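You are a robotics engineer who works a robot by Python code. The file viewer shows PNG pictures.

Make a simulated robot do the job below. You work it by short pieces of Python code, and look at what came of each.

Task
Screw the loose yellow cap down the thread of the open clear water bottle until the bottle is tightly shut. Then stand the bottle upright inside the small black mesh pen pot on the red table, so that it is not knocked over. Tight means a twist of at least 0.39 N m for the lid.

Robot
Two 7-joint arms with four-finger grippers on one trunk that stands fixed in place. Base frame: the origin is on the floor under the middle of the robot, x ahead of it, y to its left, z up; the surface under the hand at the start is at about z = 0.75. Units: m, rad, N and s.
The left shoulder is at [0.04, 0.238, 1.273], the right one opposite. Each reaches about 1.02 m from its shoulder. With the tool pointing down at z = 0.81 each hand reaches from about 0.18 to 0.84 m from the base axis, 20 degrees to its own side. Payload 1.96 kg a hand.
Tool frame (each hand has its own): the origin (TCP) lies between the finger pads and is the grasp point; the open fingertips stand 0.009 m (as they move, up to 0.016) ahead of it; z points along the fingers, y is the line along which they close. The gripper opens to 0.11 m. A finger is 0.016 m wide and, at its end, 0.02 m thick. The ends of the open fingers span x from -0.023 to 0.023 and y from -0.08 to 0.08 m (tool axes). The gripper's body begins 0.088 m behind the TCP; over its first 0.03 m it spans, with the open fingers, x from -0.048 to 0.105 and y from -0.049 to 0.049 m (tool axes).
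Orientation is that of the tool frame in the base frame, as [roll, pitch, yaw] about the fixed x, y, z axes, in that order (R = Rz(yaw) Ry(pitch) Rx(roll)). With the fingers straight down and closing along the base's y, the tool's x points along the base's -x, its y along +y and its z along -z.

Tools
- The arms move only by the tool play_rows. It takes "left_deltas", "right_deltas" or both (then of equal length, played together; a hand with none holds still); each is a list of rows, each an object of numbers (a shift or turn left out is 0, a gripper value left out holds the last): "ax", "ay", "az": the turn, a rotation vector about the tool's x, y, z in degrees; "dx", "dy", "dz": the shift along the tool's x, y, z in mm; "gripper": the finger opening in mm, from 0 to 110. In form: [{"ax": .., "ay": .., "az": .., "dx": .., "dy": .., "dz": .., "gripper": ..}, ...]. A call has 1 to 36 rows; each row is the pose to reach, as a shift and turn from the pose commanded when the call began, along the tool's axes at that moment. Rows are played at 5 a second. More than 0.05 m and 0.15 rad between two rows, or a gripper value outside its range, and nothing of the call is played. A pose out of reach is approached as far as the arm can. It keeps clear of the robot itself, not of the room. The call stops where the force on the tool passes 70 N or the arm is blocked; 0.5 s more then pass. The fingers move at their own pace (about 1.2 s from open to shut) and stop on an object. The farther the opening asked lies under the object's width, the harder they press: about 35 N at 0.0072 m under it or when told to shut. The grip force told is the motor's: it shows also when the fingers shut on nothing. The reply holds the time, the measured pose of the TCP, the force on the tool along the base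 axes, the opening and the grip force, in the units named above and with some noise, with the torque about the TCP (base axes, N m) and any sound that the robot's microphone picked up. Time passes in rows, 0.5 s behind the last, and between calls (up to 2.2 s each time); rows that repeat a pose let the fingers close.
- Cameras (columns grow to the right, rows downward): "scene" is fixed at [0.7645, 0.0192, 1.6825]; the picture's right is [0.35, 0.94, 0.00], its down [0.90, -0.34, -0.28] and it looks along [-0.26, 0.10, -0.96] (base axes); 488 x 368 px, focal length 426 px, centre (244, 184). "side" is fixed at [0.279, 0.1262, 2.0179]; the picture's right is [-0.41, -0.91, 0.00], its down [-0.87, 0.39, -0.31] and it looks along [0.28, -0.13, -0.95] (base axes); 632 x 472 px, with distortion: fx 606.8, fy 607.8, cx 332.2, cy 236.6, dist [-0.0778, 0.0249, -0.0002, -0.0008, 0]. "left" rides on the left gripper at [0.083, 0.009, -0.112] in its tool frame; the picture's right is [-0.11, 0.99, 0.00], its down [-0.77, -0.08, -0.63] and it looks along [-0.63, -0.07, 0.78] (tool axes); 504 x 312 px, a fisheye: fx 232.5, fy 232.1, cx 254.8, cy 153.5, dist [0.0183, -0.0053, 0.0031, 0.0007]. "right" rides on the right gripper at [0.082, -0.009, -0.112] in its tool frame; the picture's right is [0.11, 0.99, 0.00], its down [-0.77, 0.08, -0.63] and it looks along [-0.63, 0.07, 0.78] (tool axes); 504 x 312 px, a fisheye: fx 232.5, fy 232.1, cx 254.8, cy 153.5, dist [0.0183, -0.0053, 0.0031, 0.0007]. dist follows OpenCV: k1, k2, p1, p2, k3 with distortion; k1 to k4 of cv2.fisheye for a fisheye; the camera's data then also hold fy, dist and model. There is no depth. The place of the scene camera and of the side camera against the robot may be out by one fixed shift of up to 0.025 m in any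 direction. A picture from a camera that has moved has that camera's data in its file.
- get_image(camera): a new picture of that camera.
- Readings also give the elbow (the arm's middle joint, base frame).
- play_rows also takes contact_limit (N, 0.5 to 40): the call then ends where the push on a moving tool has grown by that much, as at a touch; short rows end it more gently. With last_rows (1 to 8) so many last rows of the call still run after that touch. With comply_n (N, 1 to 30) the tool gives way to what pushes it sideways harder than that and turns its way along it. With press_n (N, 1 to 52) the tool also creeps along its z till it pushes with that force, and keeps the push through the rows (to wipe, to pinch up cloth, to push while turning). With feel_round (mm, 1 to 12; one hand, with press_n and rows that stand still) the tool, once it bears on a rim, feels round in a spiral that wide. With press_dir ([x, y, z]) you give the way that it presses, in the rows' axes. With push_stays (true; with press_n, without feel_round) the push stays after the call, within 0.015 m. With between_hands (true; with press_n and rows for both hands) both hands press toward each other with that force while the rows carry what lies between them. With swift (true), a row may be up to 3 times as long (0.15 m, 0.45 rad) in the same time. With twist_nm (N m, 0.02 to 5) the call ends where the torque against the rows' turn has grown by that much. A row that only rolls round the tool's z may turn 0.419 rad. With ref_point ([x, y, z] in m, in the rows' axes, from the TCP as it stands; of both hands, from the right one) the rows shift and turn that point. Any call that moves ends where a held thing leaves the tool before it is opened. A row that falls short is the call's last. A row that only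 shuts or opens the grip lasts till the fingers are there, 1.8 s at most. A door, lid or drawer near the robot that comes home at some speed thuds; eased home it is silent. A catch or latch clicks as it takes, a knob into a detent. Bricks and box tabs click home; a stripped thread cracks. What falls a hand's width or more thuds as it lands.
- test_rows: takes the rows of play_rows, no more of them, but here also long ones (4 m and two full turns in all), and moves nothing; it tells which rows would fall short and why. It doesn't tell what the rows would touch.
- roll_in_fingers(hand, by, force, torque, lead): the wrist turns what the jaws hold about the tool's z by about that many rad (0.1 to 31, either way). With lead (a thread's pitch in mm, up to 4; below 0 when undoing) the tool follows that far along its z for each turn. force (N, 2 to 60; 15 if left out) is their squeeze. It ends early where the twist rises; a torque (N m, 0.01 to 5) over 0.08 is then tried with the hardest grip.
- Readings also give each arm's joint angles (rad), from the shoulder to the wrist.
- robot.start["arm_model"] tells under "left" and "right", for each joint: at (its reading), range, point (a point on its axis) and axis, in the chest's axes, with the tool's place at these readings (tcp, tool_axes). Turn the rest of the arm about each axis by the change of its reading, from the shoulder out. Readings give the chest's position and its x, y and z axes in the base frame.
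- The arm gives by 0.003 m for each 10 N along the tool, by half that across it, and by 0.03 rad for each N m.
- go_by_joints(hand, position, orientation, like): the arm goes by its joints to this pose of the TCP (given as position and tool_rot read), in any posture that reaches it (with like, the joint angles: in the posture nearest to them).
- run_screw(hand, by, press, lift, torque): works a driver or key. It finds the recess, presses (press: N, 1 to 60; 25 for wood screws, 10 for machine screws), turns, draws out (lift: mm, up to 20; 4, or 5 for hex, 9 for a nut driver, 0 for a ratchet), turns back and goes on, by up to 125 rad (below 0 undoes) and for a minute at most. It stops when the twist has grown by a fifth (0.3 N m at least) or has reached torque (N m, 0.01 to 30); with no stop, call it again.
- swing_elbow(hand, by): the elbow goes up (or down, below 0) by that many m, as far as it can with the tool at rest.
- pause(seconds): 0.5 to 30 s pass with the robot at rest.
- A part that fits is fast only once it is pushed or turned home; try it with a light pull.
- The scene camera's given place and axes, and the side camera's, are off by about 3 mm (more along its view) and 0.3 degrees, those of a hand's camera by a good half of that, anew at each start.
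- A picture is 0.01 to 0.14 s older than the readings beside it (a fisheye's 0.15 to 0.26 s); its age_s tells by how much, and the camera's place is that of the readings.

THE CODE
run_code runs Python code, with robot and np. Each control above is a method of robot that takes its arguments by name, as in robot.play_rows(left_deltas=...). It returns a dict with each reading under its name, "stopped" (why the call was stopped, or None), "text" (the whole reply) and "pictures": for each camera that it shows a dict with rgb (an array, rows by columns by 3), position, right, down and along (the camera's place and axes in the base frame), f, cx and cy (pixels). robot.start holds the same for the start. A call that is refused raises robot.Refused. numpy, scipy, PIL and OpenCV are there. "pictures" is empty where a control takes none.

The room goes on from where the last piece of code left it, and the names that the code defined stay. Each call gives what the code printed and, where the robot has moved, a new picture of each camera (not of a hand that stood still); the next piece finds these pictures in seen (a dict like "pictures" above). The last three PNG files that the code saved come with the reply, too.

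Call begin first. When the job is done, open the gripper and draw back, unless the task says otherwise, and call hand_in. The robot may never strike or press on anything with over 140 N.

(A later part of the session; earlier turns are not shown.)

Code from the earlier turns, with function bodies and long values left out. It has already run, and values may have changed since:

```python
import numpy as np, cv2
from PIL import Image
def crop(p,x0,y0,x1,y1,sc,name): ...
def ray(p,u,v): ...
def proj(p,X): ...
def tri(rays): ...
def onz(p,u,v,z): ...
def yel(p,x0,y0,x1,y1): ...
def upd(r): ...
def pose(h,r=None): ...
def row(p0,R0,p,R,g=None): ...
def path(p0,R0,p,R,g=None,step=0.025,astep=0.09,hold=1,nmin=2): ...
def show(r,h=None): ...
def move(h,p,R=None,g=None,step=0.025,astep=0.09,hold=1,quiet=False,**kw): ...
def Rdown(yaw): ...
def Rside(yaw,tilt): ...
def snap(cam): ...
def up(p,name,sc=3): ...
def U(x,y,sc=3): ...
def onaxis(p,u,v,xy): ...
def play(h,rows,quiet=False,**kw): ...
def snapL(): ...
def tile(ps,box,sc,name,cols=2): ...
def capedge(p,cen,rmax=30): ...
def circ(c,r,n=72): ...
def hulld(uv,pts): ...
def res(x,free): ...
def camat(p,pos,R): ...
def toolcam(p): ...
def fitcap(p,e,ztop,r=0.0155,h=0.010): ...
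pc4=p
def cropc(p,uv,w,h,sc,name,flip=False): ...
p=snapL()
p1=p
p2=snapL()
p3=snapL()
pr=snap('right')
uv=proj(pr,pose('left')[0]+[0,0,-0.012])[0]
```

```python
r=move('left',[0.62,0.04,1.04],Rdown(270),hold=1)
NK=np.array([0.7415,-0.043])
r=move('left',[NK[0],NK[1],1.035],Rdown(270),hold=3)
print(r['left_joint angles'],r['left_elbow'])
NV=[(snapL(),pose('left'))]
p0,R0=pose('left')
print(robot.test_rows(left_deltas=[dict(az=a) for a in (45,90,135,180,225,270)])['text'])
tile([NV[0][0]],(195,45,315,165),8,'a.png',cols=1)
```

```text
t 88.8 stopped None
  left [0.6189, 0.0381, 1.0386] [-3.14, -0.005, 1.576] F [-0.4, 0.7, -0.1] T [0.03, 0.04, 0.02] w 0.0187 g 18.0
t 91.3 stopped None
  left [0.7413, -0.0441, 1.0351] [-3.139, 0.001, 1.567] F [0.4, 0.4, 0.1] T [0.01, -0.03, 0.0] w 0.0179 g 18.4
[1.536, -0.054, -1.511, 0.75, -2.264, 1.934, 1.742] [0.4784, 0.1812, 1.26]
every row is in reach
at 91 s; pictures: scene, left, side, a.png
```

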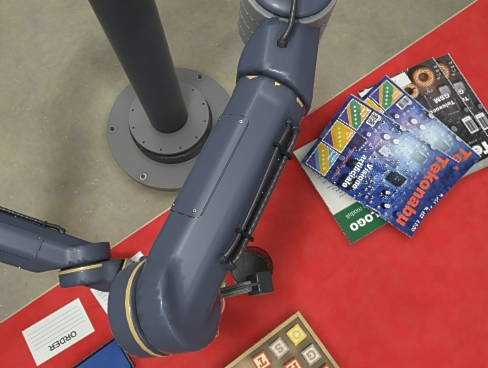

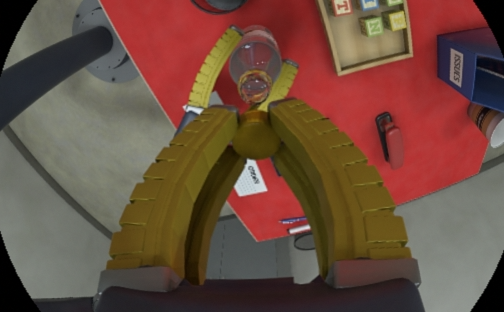

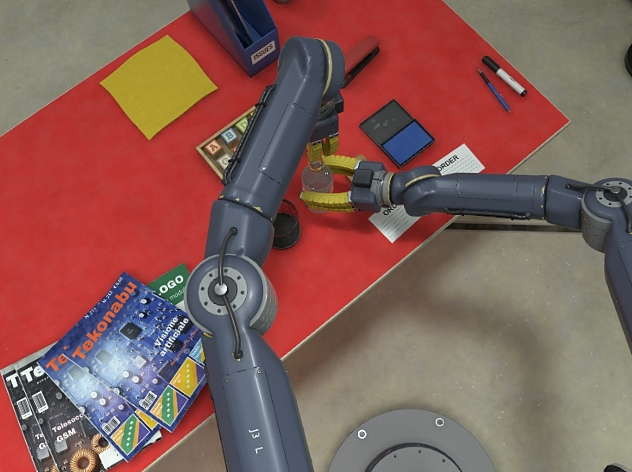

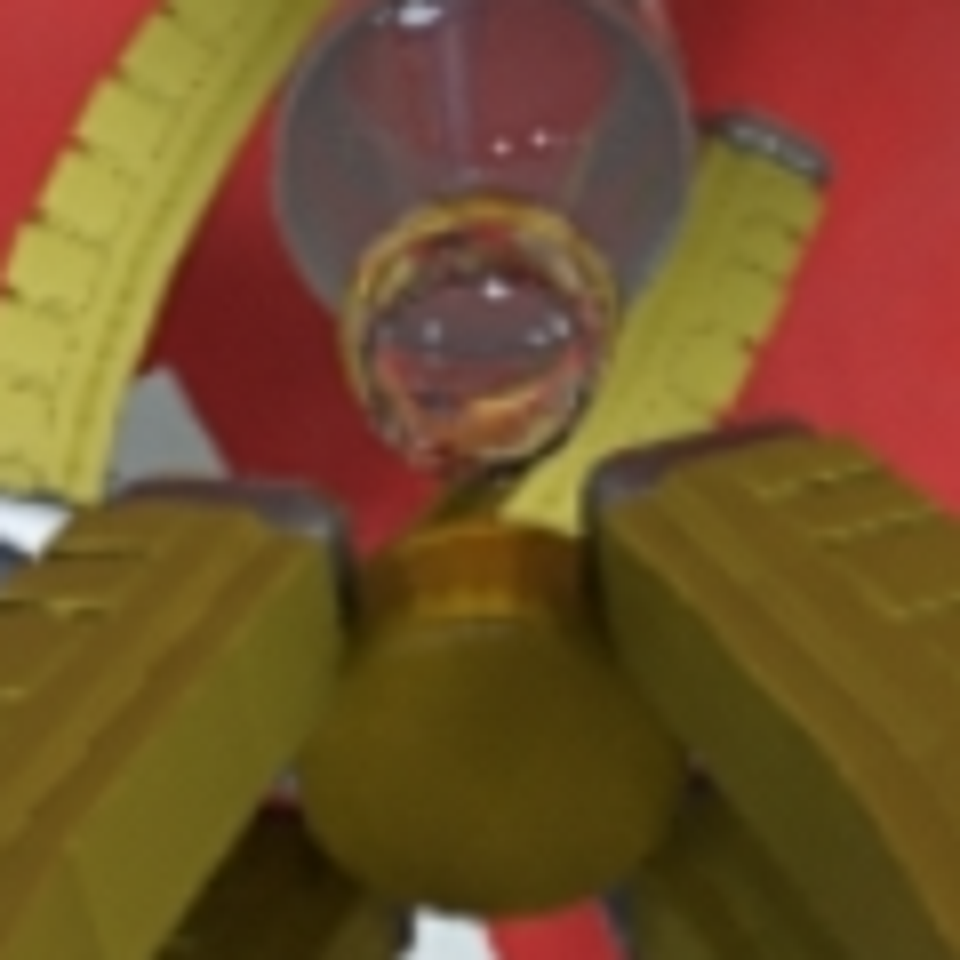

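```python
def roll(h,deg,n=12,hold=3,**kw):
    rows=[dict(az=float(deg*(3*t*t-2*t**3))) for t in np.arange(1,n+1)/n]
    return play(h,rows+[dict(rows[-1]) for _ in range(hold)],**kw)
for k in range(3):
    r=roll('left',90); NV.append((snapL(),pose('left')))
print(r['left_joint angles'])
tile([q[0] for q in NV],(225,60,285,115),11,'a.png',cols=2)
```

```text
t 94.4 stopped None
  left [0.7419, -0.043, 1.0355] [-3.141, -0.001, -0.003] F [0.4, -0.2, -0.2] T [0.05, 0.04, 0.01] w 0.0179 g 18.4
t 97.5 stopped None
  left [0.7418, -0.043, 1.0359] [3.138, 0.002, -1.569] F [0.4, -0.4, -1.2] T [-0.03, -0.03, 0.04] w 0.0179 g 18.2
t 100.6 stopped None
  left [0.742, -0.0425, 1.0358] [3.138, -0.002, -3.139] F [0.3, -0.8, -0.2] T [-0.01, 0.04, 0.01] w 0.0179 g 18.5
[1.662, -0.072, -1.88, 0.747, -1.803, 1.719, -2.882]
at 101 s; pictures: scene, left, side, a.png
```

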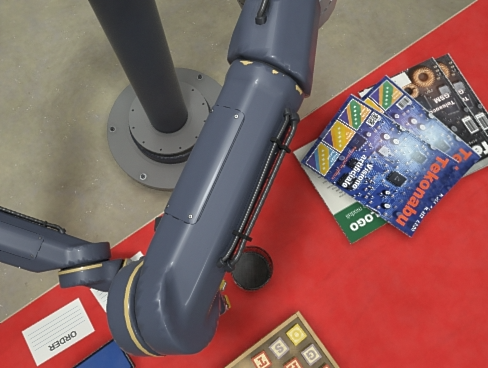

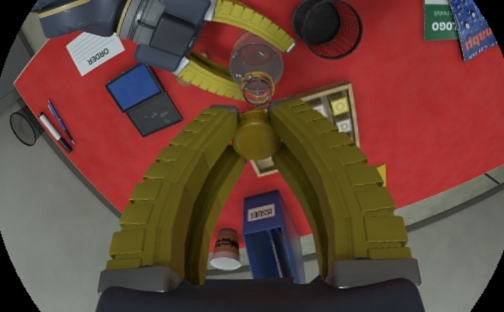

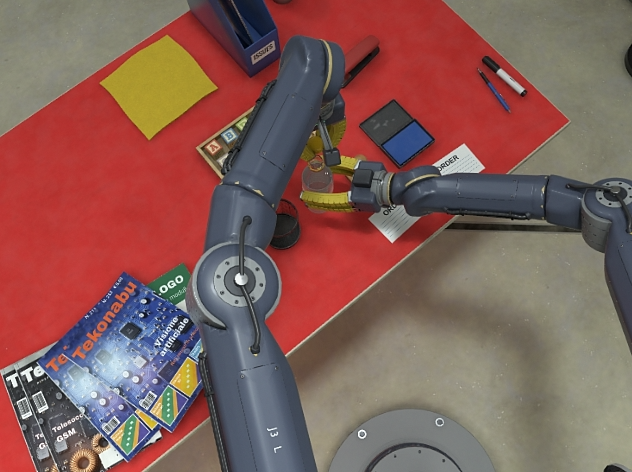

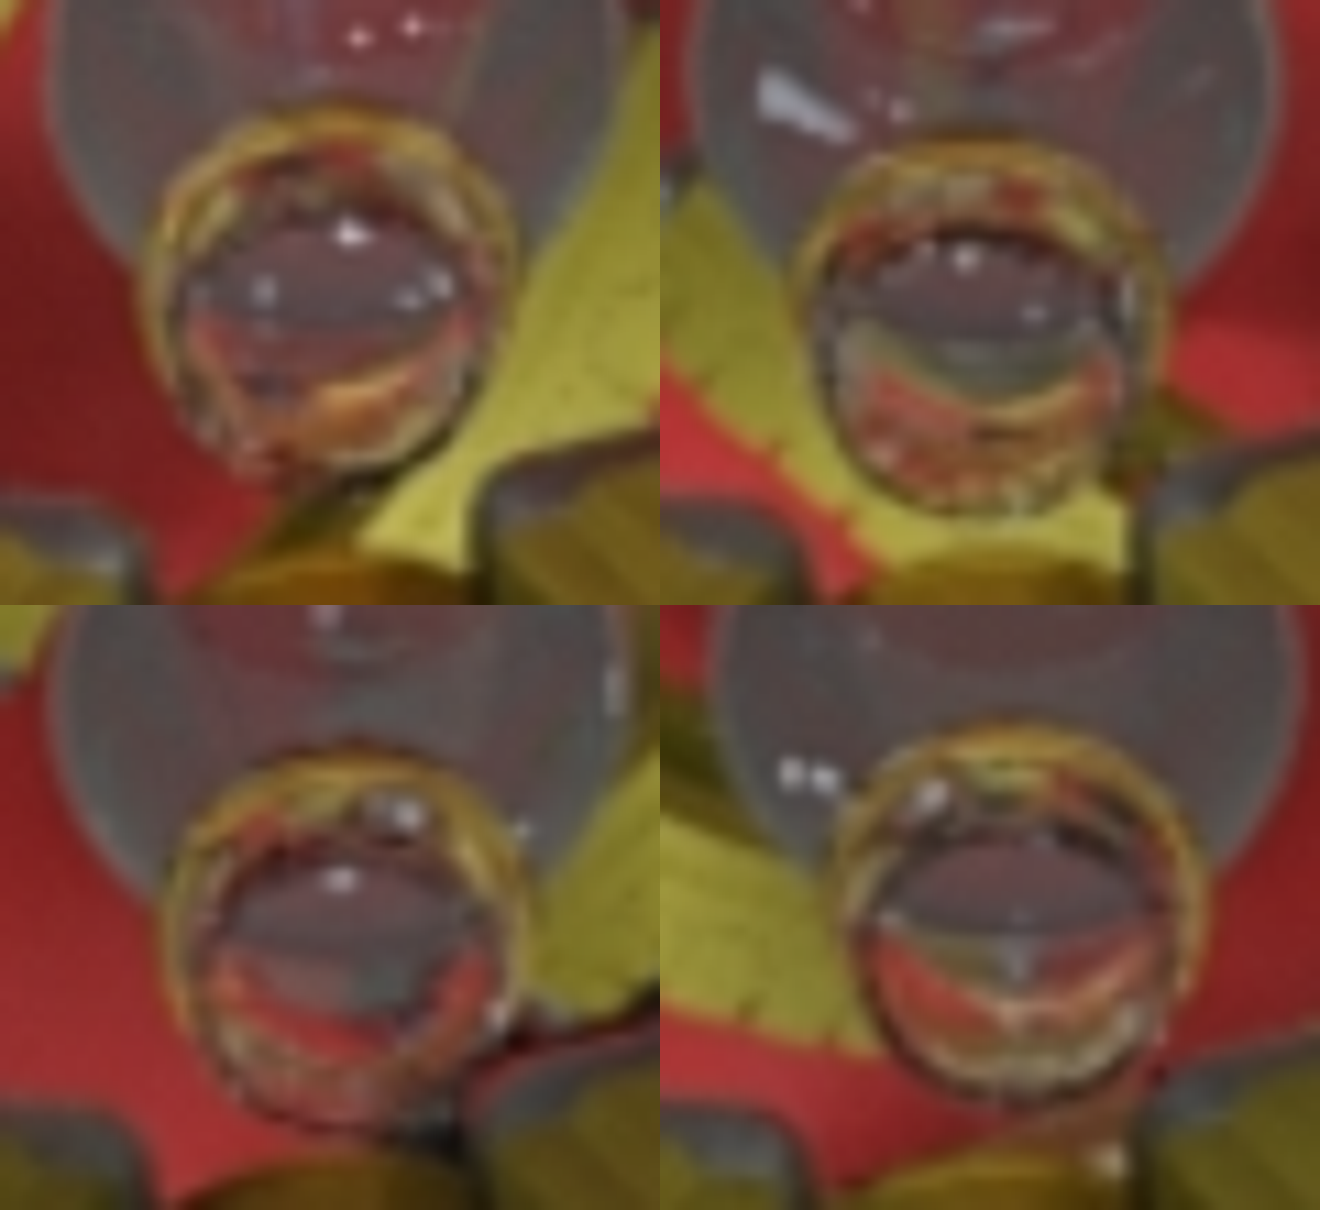

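```python
r=play('left',[dict(dx=0.65*t,dy=1.9*t,dz=22*t) for t in (0.1,0.3,0.55,0.8,0.95,1,1,1,1)])
NV2=[(snapL(),pose('left'))]
for k in range(3):
    r=roll('left',-90); NV2.append((snapL(),pose('left')))
print(r['left_joint angles']); print([l for l in r['text'].split('\n') if 'allow' in l])
tile([q[0] for q in NV2],(225,68,285,123),11,'a.png',cols=2)
```

```text
t 102.5 stopped None
  left [0.7418, -0.0423, 1.0143] [3.138, -0.002, -3.139] F [0.2, -0.3, -0.4] T [-0.01, 0.02, -0.05] w 0.0179 g 18.7
t 105.6 stopped None
  left [0.7414, -0.0391, 1.0126] [3.142, 0.002, -1.573] F [0.1, -0.5, 0.0] T [-0.01, 0.02, -0.02] w 0.0179 g 17.7
t 108.7 stopped None
  left [0.7409, -0.0416, 1.0128] [-3.138, 0.003, -0.001] F [-0.3, -0.3, 0.1] T [-0.01, 0.0, 0.01] w 0.0179 g 18.3
t 111.8 stopped None
  left [0.7407, -0.0405, 1.0134] [-3.141, -0.001, 1.566] F [-0.2, -0.2, 0.1] T [0.02, 0.03, 0.0] w 0.0179 g 18.4
[1.499, -0.051, -1.496, 0.756, -2.297, 1.918, 1.749]
["left joints allow a turn about the tool's z of: [4.712, -1.396]"]
at 112 s; pictures: scene, left, side, a.png
```

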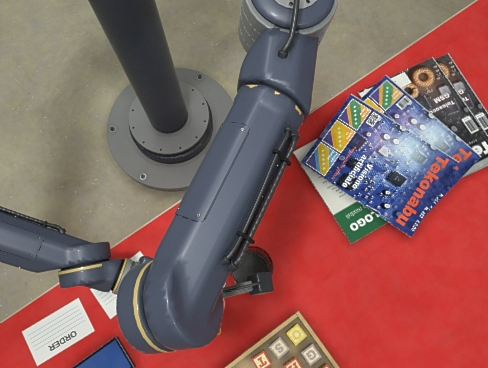

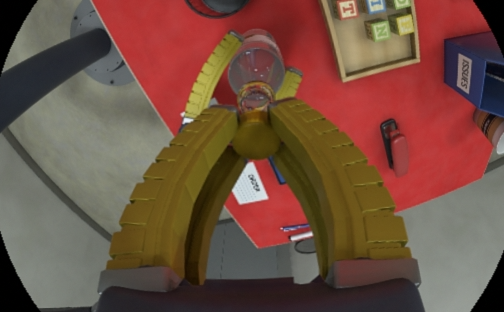

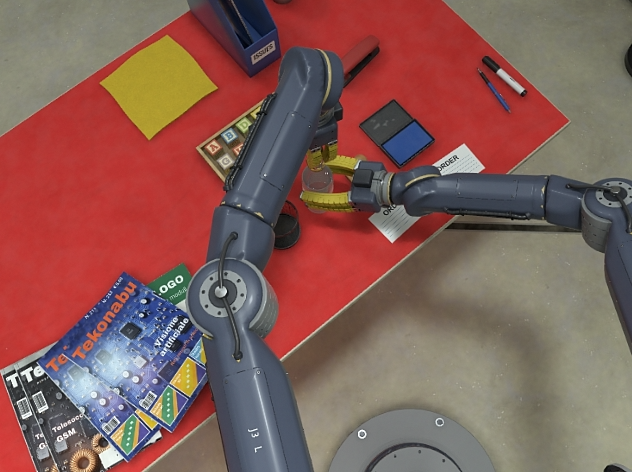

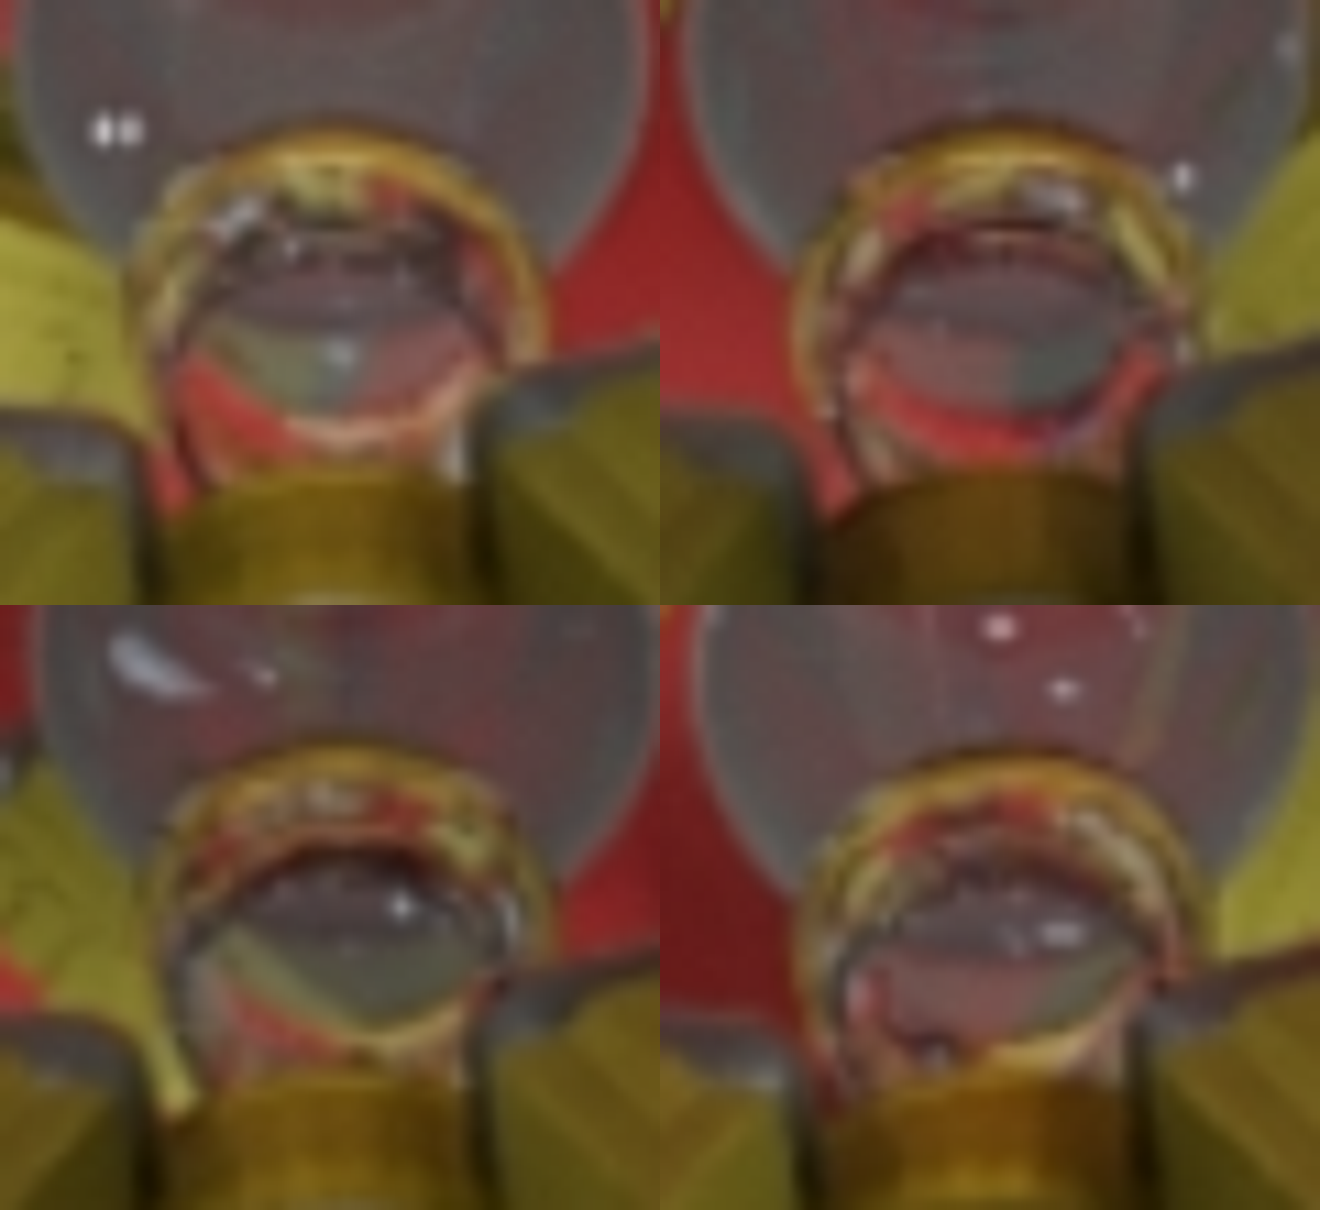

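```python
r=play('left',[dict(dx=-0.6*t,dz=20*t) for t in (0.1,0.3,0.55,0.8,0.95,1,1)])
r=roll('left',-55,n=9)
print(r['left_joint angles'])
pA=snapL(); prA=snap('right')
r=play('left',[dict(dz=0.7*i) for i in range(1,37)],contact_limit=2.5)
show(r)
pB=snapL(); prB=snap('right')
tile([pA,pB],(210,70,300,170),8,'a.png',cols=2)
tile([prA,prB],(200,230,290,300),8,'b.png',cols=2)
```

```text
t 113.3 stopped None
  left [0.7422, -0.0421, 0.9935] [-3.14, -0.003, 1.563] F [-0.3, -0.1, 0.8] T [0.0, 0.04, 0.01] w 0.0179 g 17.7
t 115.8 stopped None
  left [0.7433, -0.0416, 0.9942] [-3.141, -0.002, 2.527] F [-0.3, -0.6, -0.2] T [-0.01, 0.0, -0.03] w 0.0179 g 18.2
[1.436, -0.059, -1.398, 0.742, -2.426, 1.944, 2.683]
t 123.0 stopped stopped in row 33 (left hand): the force on the tool changed by as much as was asked; the commanded pose now lies on the row's line, as far along as the tool got
  left [0.7414, -0.0419, 0.9712] [-3.141, -0.002, 2.527] F [-0.6, -0.3, 0.7] T [0.01, 0.0, -0.02] w 0.0179 g 17.8
t 123.0 stopped stopped in row 33 (left hand): the force on the tool changed by as much as was asked; the commanded pose now lies on the row's line, as far along as the tool got
  left [0.7414, -0.0419, 0.9712] [-3.141, -0.002, 2.527] F [-0.6, -0.3, 0.7] T [0.01, 0.0, -0.02] w 0.0179 g 17.8
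  right [0.7438, -0.0374, 0.8557] [3.142, 1.229, -2.244] F [-0.2, -0.2, -0.3] T [0.08, 0.05, 0.02] w 0.0589 g 18.8
at 123 s; pictures: scene, left, side, a.png, b.png
```

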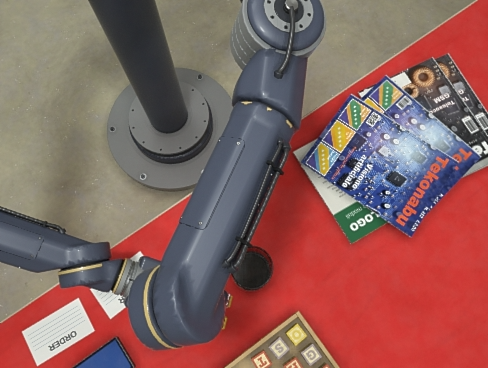

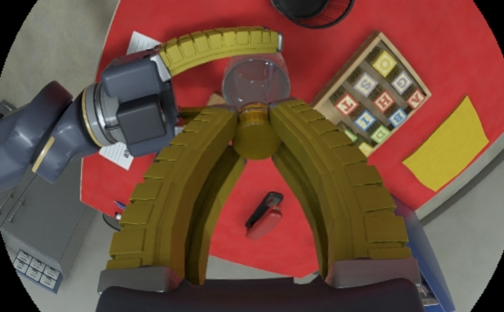

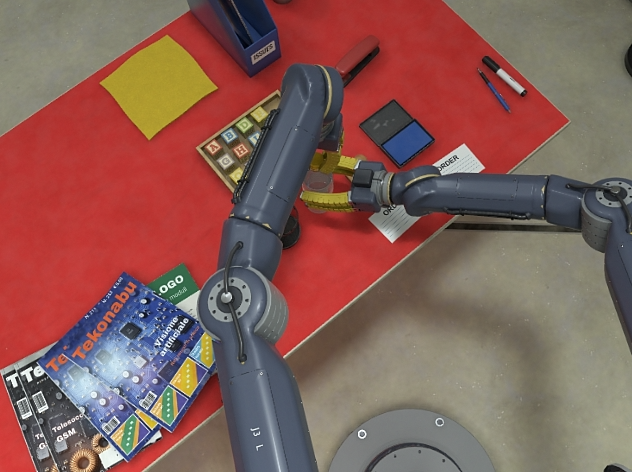

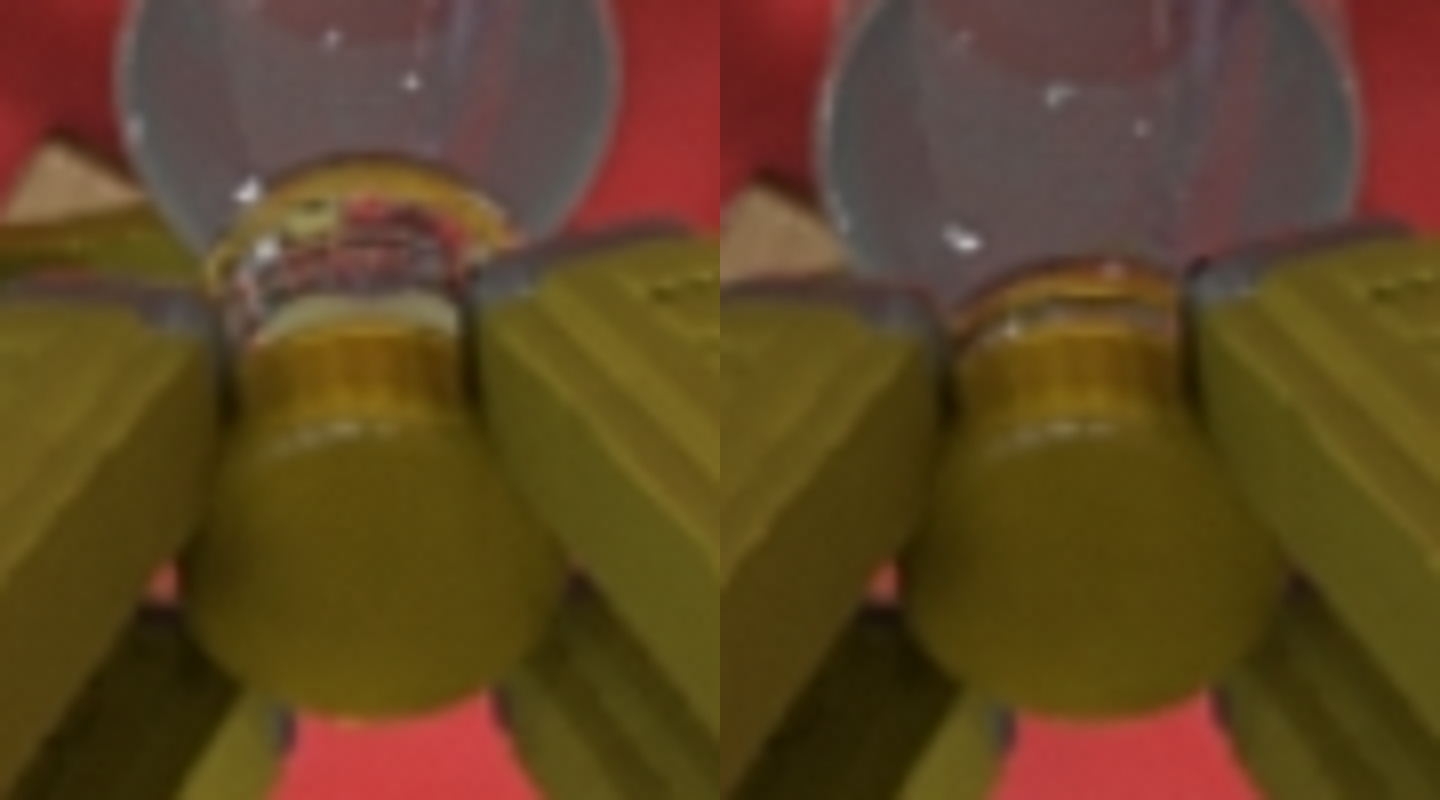

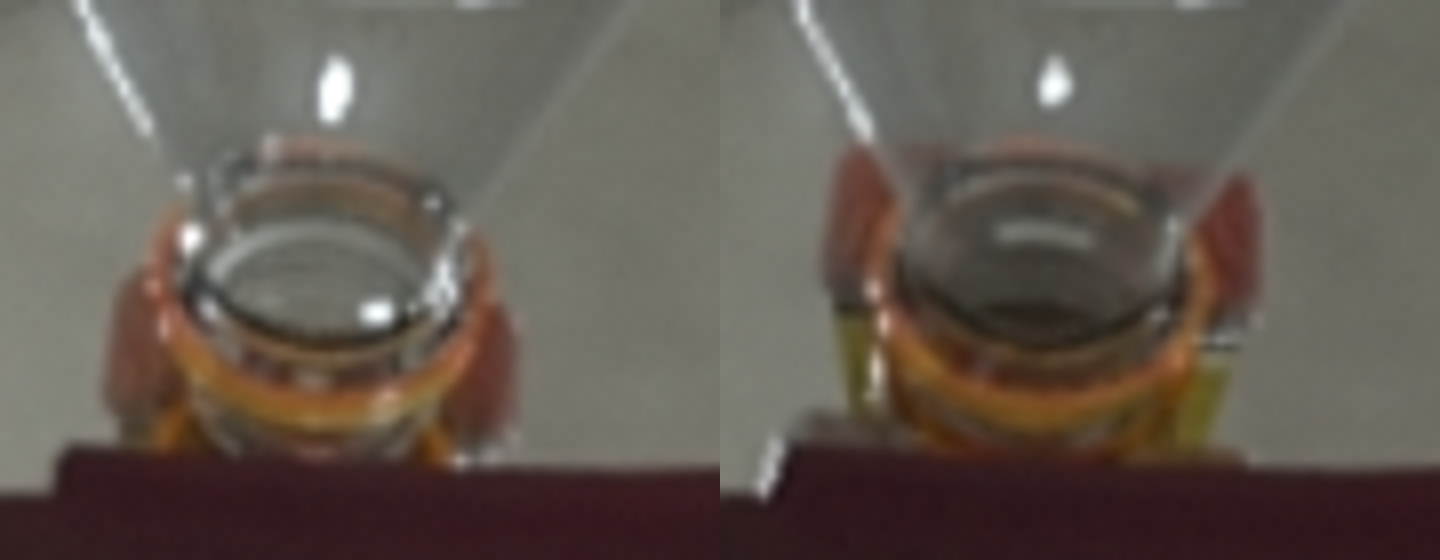

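```python
def brief(r):
    print('t',r['time'],'stop:',r['stopped'])
    print('  L',r['left_position'],r['left_tool_rot'],'F',r['left_ft_force'],'T',r['left_torque'],'w',r['left_gripper_width'],r['left_grasp_force'],'j7',r['left_joint angles'][6])
    print('  R',r['right_position'],'F',r['right_ft_force'],'T',r['right_torque'],'w',r['right_gripper_width'],r['right_grasp_force'])
    for l in r['text'].split('\n'):
        if not l.startswith(('left_','right_','time','chest')): print('   |',l)
r=play('left',[{} for _ in range(5)],press_n=4,quiet=True); brief(r)
r=play('left',[dict(az=7.5*i) for i in range(1,13)]+[dict(az=90)],press_n=4,twist_nm=0.2,quiet=True); brief(r)
pC=snapL(); prC=snap('right')
tile([pB,pC],(210,70,300,170),8,'a.png',cols=2)
tile([prB,prC],(200,230,290,300),8,'b.png',cols=2)
```

```text
t 124.2 stop: None
  L [0.7414, -0.0421, 0.9709] [-3.141, -0.002, 2.527] F [-0.6, 0.8, 3.3] T [0.05, 0.02, -0.02] w 0.0186 19.8 j7 2.69
  R [0.7438, -0.0375, 0.8557] F [1.8, -1.7, -0.1] T [0.05, 0.04, 0.01] w 0.0589 19.2
   | left joints allow a turn about the tool's z of: [5.76, -0.349]
t 127.0 stop: None
  L [0.741, -0.0423, 0.969] [3.141, 0.0, 0.959] F [0.1, -0.3, 3.7] T [0.02, -0.01, 0.05] w 0.0189 19.5 j7 1.189
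  R [0.7438, -0.0374, 0.8557] F [-0.4, -0.7, 0.4] T [0.05, 0.08, -0.01] w 0.0589 19.5
   | left joints allow a turn about the tool's z of: [4.189, -1.92]
at 127 s; pictures: scene, left, side, a.png, b.png
```

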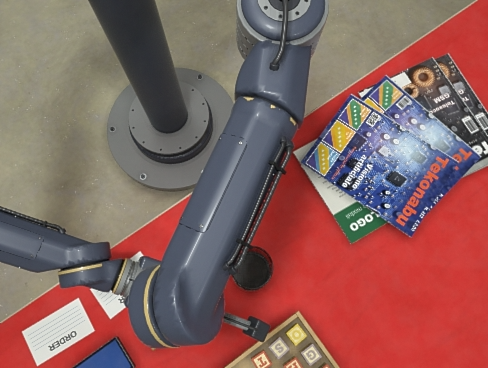

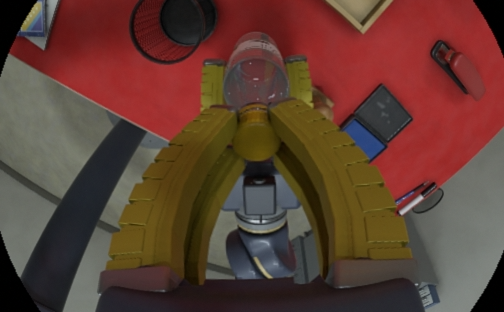

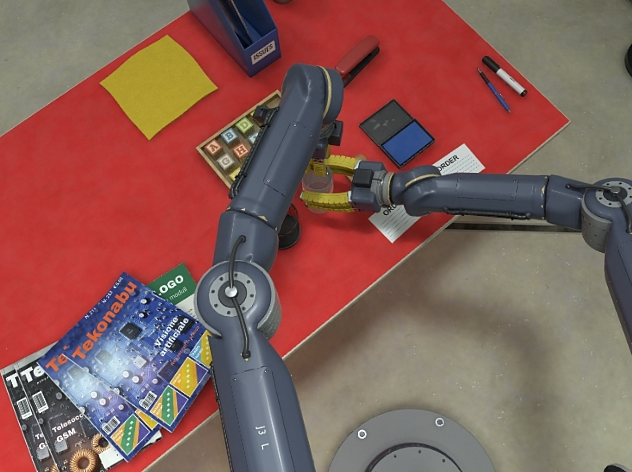

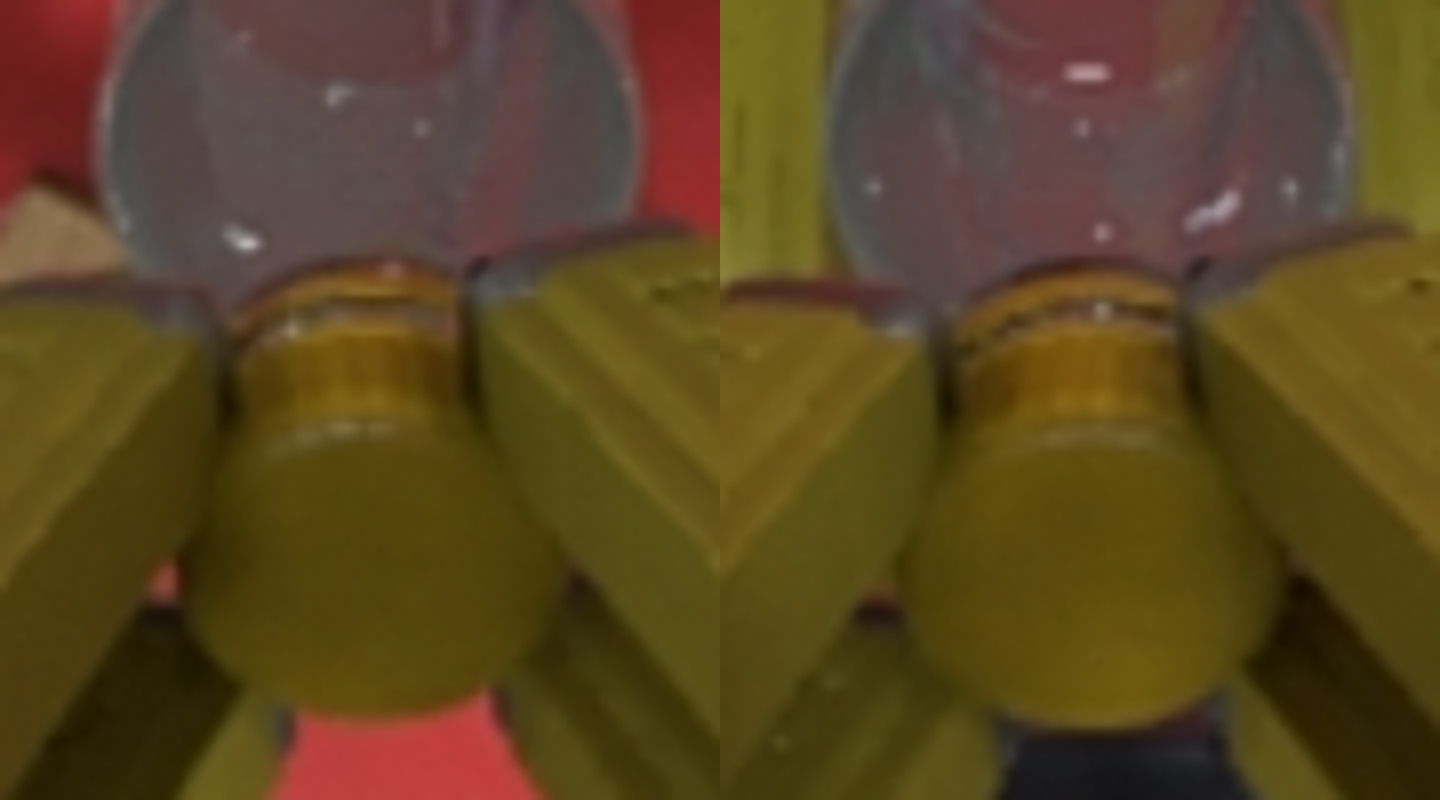

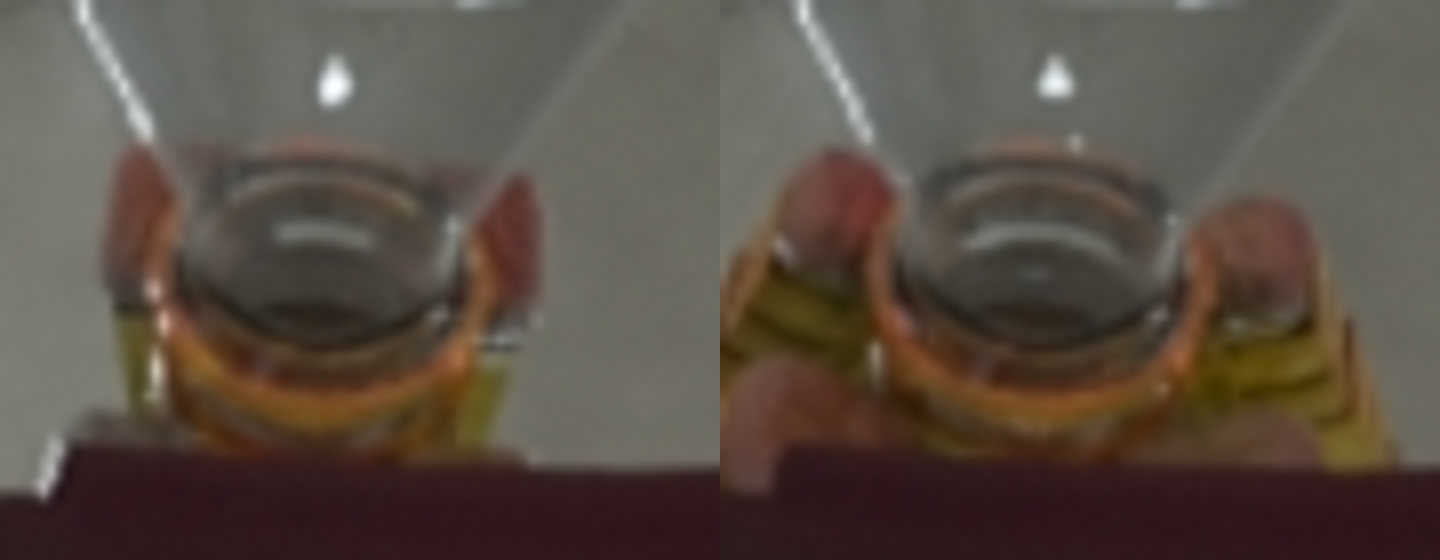

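```python
r=play('left',[dict(az=7.5*i) for i in range(1,16)]+[dict(az=112.5)],press_n=2.5,twist_nm=0.2,quiet=True); brief(r)
pD=snapL(); prD=snap('right')
if r['stopped'] is None:
    r=play('left',[dict(az=7.5*i) for i in range(1,15)]+[dict(az=105)],press_n=2.5,twist_nm=0.2,quiet=True); brief(r)
pE=snapL(); prE=snap('right')
tile([pD,pE],(210,70,300,170),8,'a.png',cols=2)
tile([prD,prE],(200,230,290,300),8,'b.png',cols=2)
```

```text
t 130.4 stop: None
  L [0.7414, -0.0423, 0.9687] [-3.139, -0.001, -1.01] F [1.0, 0.1, 3.0] T [-0.03, 0.01, 0.04] w 0.0189 19.4 j7 -0.73
  R [0.7436, -0.0375, 0.8558] F [0.1, -0.9, 0.3] T [-0.01, 0.06, -0.05] w 0.0589 18.5
   | left joints allow a turn about the tool's z of: [2.269, -3.84]
t 132.6 stop: stopped in row 9 (left hand): the torque grew by the amount asked; the commanded pose is now the measured one
  L [0.7413, -0.0425, 0.9684] [3.138, 0.0, -1.88] F [-2.0, 0.1, 0.7] T [0.0, 0.02, -0.31] w 0.0181 18.0 j7 -1.595
  R [0.7438, -0.0371, 0.8558] F [3.1, 0.9, 0.0] T [-0.01, -0.05, 0.3] w 0.0589 18.5
   | left joints allow a turn about the tool's z of: [1.396, -4.712]
   | stopped in row 9 (left hand): the torque grew by the amount asked; the commanded pose is now the measured one
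at 133 s; pictures: scene, left, side, a.png, b.png
```

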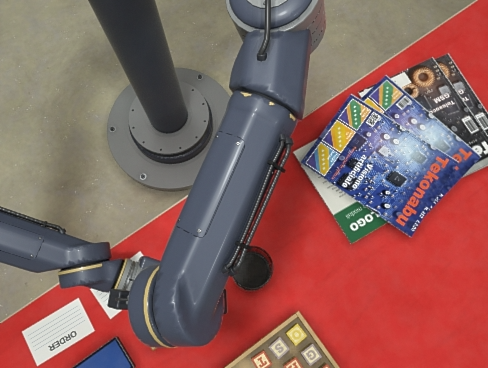

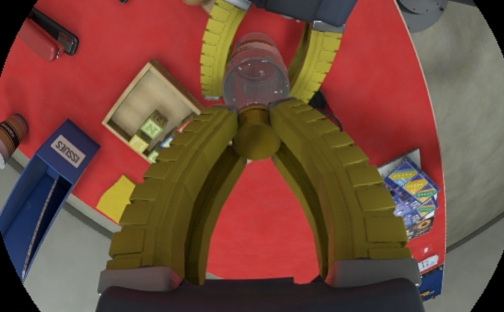

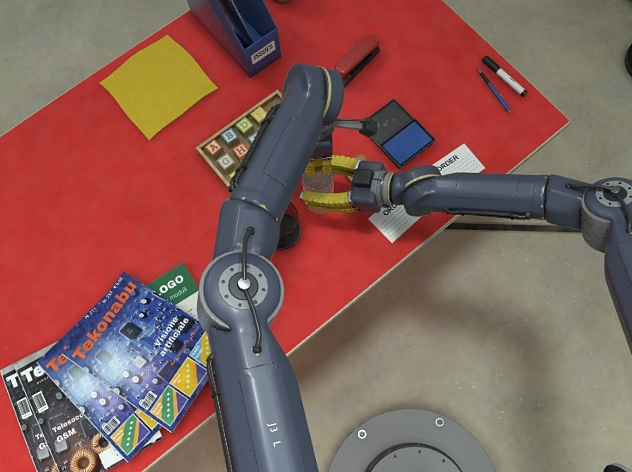

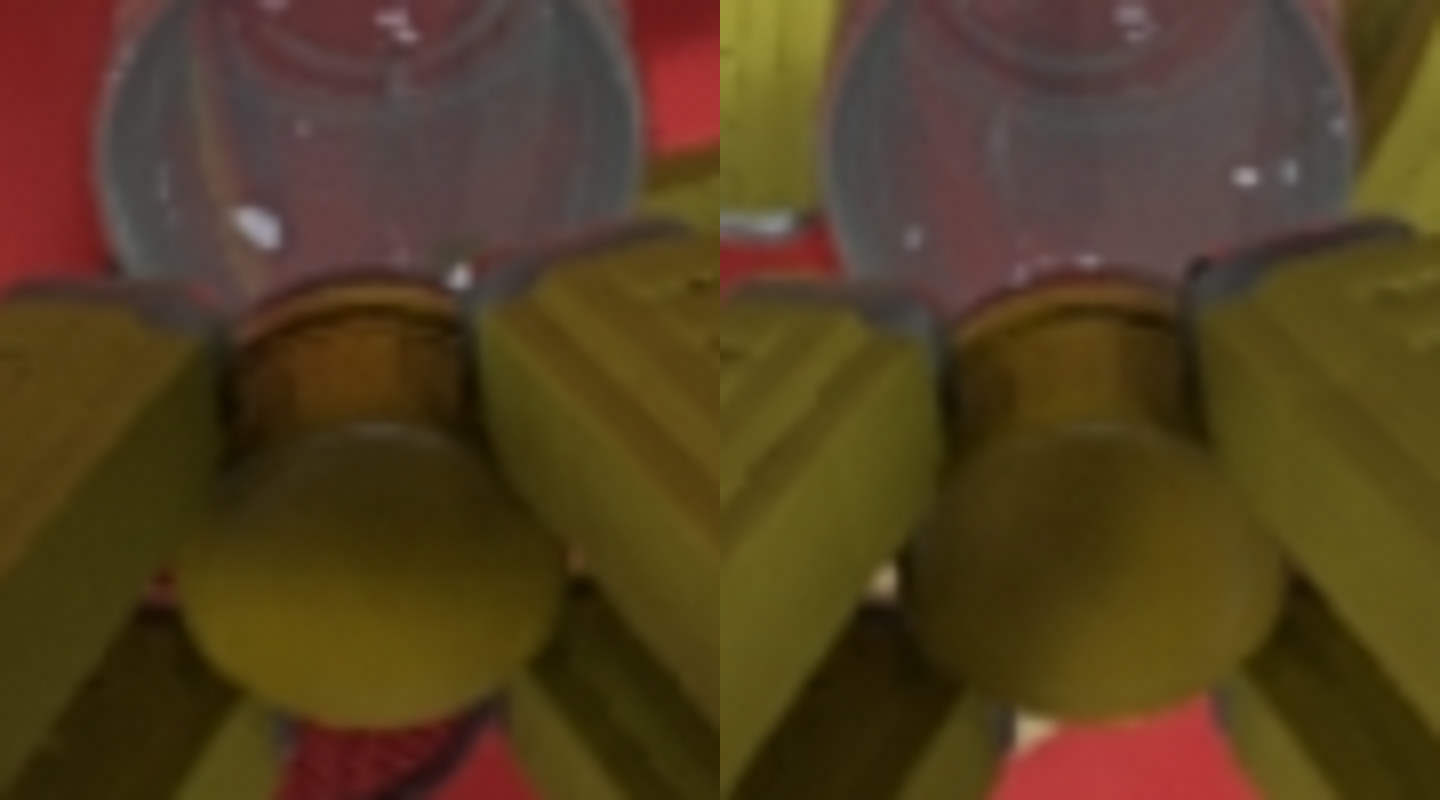

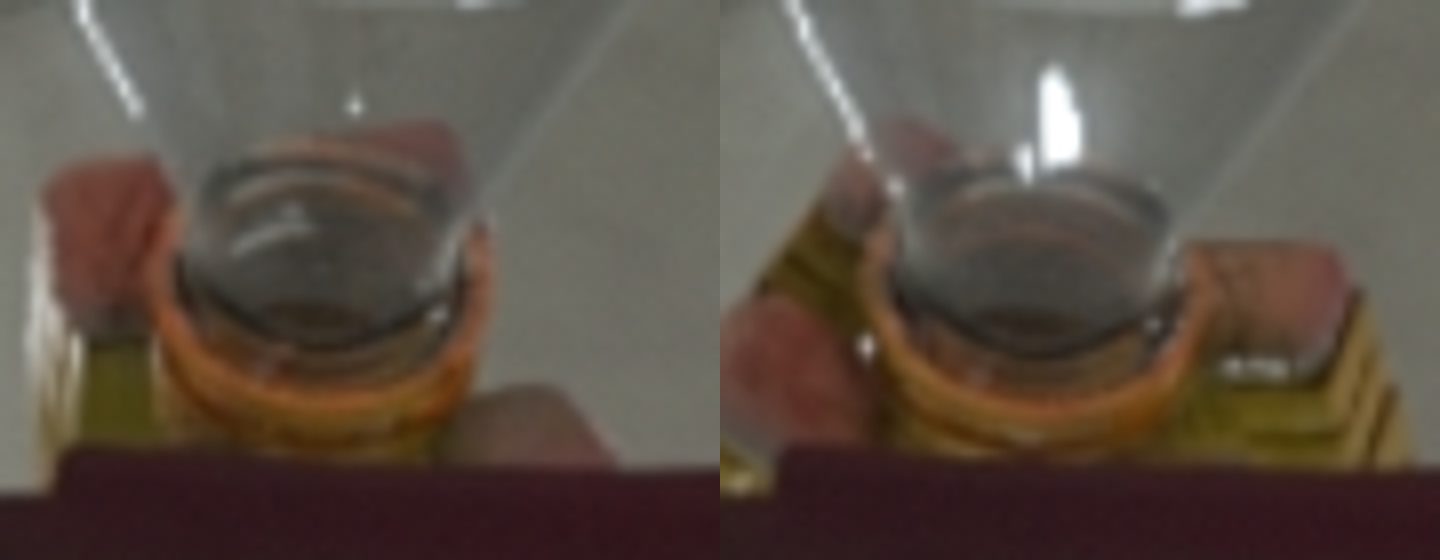

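```python
def meanT(n=4):
    a=[];b=[];F=[]
    for i in range(n):
        r=upd(robot.pause(seconds=0.5)); a.append(r['left_torque']); b.append(r['right_torque']); F.append(r['left_ft_force'])
    print('   TL',np.mean(a,0).round(3),'TR',np.mean(b,0).round(3),'FL',np.mean(F,0).round(1),'yaw',r['left_tool_rot'][2],'j7',r['left_joint angles'][6],'z',r['left_position'][2],'w',r['left_gripper_width'],r['left_grasp_force'])
    return np.mean(a,0),np.mean(b,0)
meanT(3)
lab0=snap('right')
for k in range(2):
    r=play('left',[dict(az=0.5),dict(az=1.0),dict(az=1.0)],quiet=True); print(r['stopped']); meanT(2)
```

```text
TL [-0.007  0.023 -0.33 ] TR [-0.06  -0.057  0.307] FL [-1.7 -1.   0.9] yaw -1.875 j7 -1.593 z 0.9684 w 0.0181 18.1
None
   TL [-0.045 -0.01  -0.155] TR [-0.005 -0.04   0.145] FL [-0.9 -0.6  0.4] yaw -1.886 j7 -1.602 z 0.9684 w 0.0181 18.1
None
   TL [-0.01  -0.005  0.01 ] TR [ 0.02  -0.01   0.025] FL [ 0.5 -1.8  3.2] yaw -1.898 j7 -1.613 z 0.9699 w 0.0185 18.2
at 138 s; pictures: scene, side
```

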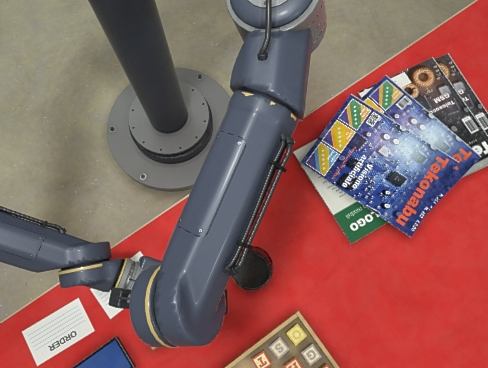

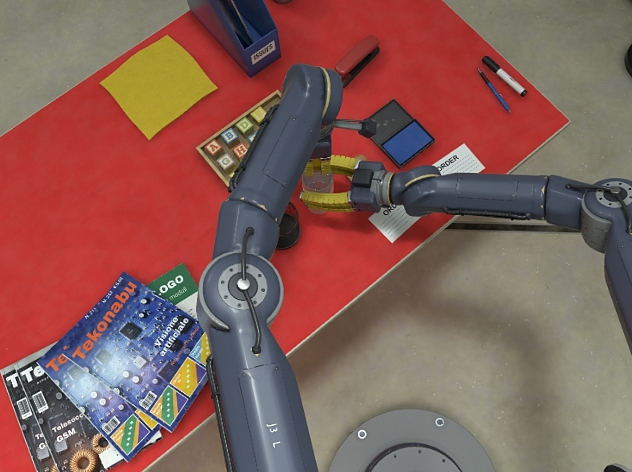

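```python
r=play('right',[dict(gripper=50),{},{},{},{}],quiet=True)
r=play('left',[dict(gripper=8),{},{},{},{}],quiet=True); brief(r)
meanT(2)
tot=0
for k in range(14):
    r=play('left',[dict(az=0.5),dict(az=1.0),dict(az=1.0)],quiet=True); tot+=1
    print(tot,r['stopped'],[l for l in r['text'].split('\n') if not l.startswith(('left','right','time','chest'))])
    a,b=meanT(2)
    if a[2]>0.52 or r['stopped']: break
lab1=snap('right'); pF=snapL()
tile([lab0,lab1],(170,40,340,300),4,'b.png',cols=2)
tile([pE,pF],(210,70,300,170),8,'a.png',cols=2)
```

```text
t 140.8 stop: None
  L [0.7405, -0.0414, 0.9702] [3.141, -0.002, -1.895] F [-1.2, -0.8, 2.3] T [-0.02, 0.01, 0.01] w 0.0171 35.8 j7 -1.613
  R [0.7437, -0.0372, 0.8559] F [0.4, 0.4, -0.1] T [0.08, -0.04, 0.03] w 0.0576 29.0
   | left joints allow a turn about the tool's z of: [1.396, -4.712]
   TL [ 0.005 -0.01   0.015] TR [ 0.07  0.   -0.01] FL [-0.8 -0.2  2.6] yaw -1.895 j7 -1.613 z 0.9702 w 0.0168 35.9
1 None []
   TL [-0.005  0.06   0.285] TR [ 0.07  0.1  -0.27] FL [-0.7 -0.   2.6] yaw -1.909 j7 -1.635 z 0.9684 w 0.0168 35.8
2 None []
   TL [0.03  0.055 0.32 ] TR [ 0.06   0.07  -0.295] FL [-0.1 -1.2  2.8] yaw -1.923 j7 -1.649 z 0.9684 w 0.0168 35.9
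3 None []
   TL [0.01 0.01 0.34] TR [ 0.04   0.005 -0.31 ] FL [ 0.8 -1.2  0.2] yaw -1.939 j7 -1.667 z 0.9684 w 0.0168 36.0
4 None []
   TL [ 0.    -0.01   0.365] TR [ 0.    -0.035 -0.38 ] FL [ 1.8 -0.9  2.4] yaw -1.958 j7 -1.682 z 0.9683 w 0.0168 35.8
5 None []
   TL [0.035 0.03  0.405] TR [ 0.06  -0.055 -0.345] FL [ 1.5 -1.2 -0.5] yaw -1.978 j7 -1.702 z 0.9684 w 0.0166 36.8
6 None []
   TL [-0.005 -0.005  0.39 ] TR [-0.035 -0.035 -0.405] FL [ 2.7 -1.4 -0.4] yaw -1.992 j7 -1.719 z 0.9681 w 0.0166 36.3
7 None []
   TL [0.03 0.   0.43] TR [-0.03  -0.015 -0.435] FL [ 0.6 -1.7  2. ] yaw -2.01 j7 -1.737 z 0.9685 w 0.0166 36.1
8 None []
   TL [ 0.03 -0.03  0.46] TR [ 0.045  0.015 -0.445] FL [ 0.7 -1.4  1.6] yaw -2.021 j7 -1.749 z 0.9685 w 0.0166 36.6
9 None []
   TL [-0.01  -0.015  0.5  ] TR [-0.09  -0.005 -0.485] FL [ 1.8 -3.   0.2] yaw -2.044 j7 -1.765 z 0.9687 w 0.0166 36.7
10 None []
   TL [-0.015  0.005  0.475] TR [ 0.    -0.035 -0.455] FL [ 1.6 -2.2  2.4] yaw -2.056 j7 -1.777 z 0.9687 w 0.0166 35.3
11 None []
   TL [-0.01  -0.01   0.525] TR [-0.085 -0.06  -0.535] FL [ 2.2 -2.4  0.1] yaw -2.076 j7 -1.796 z 0.9688 w 0.0166 35.6
at 161 s; pictures: scene, left, side, b.png, a.png
```

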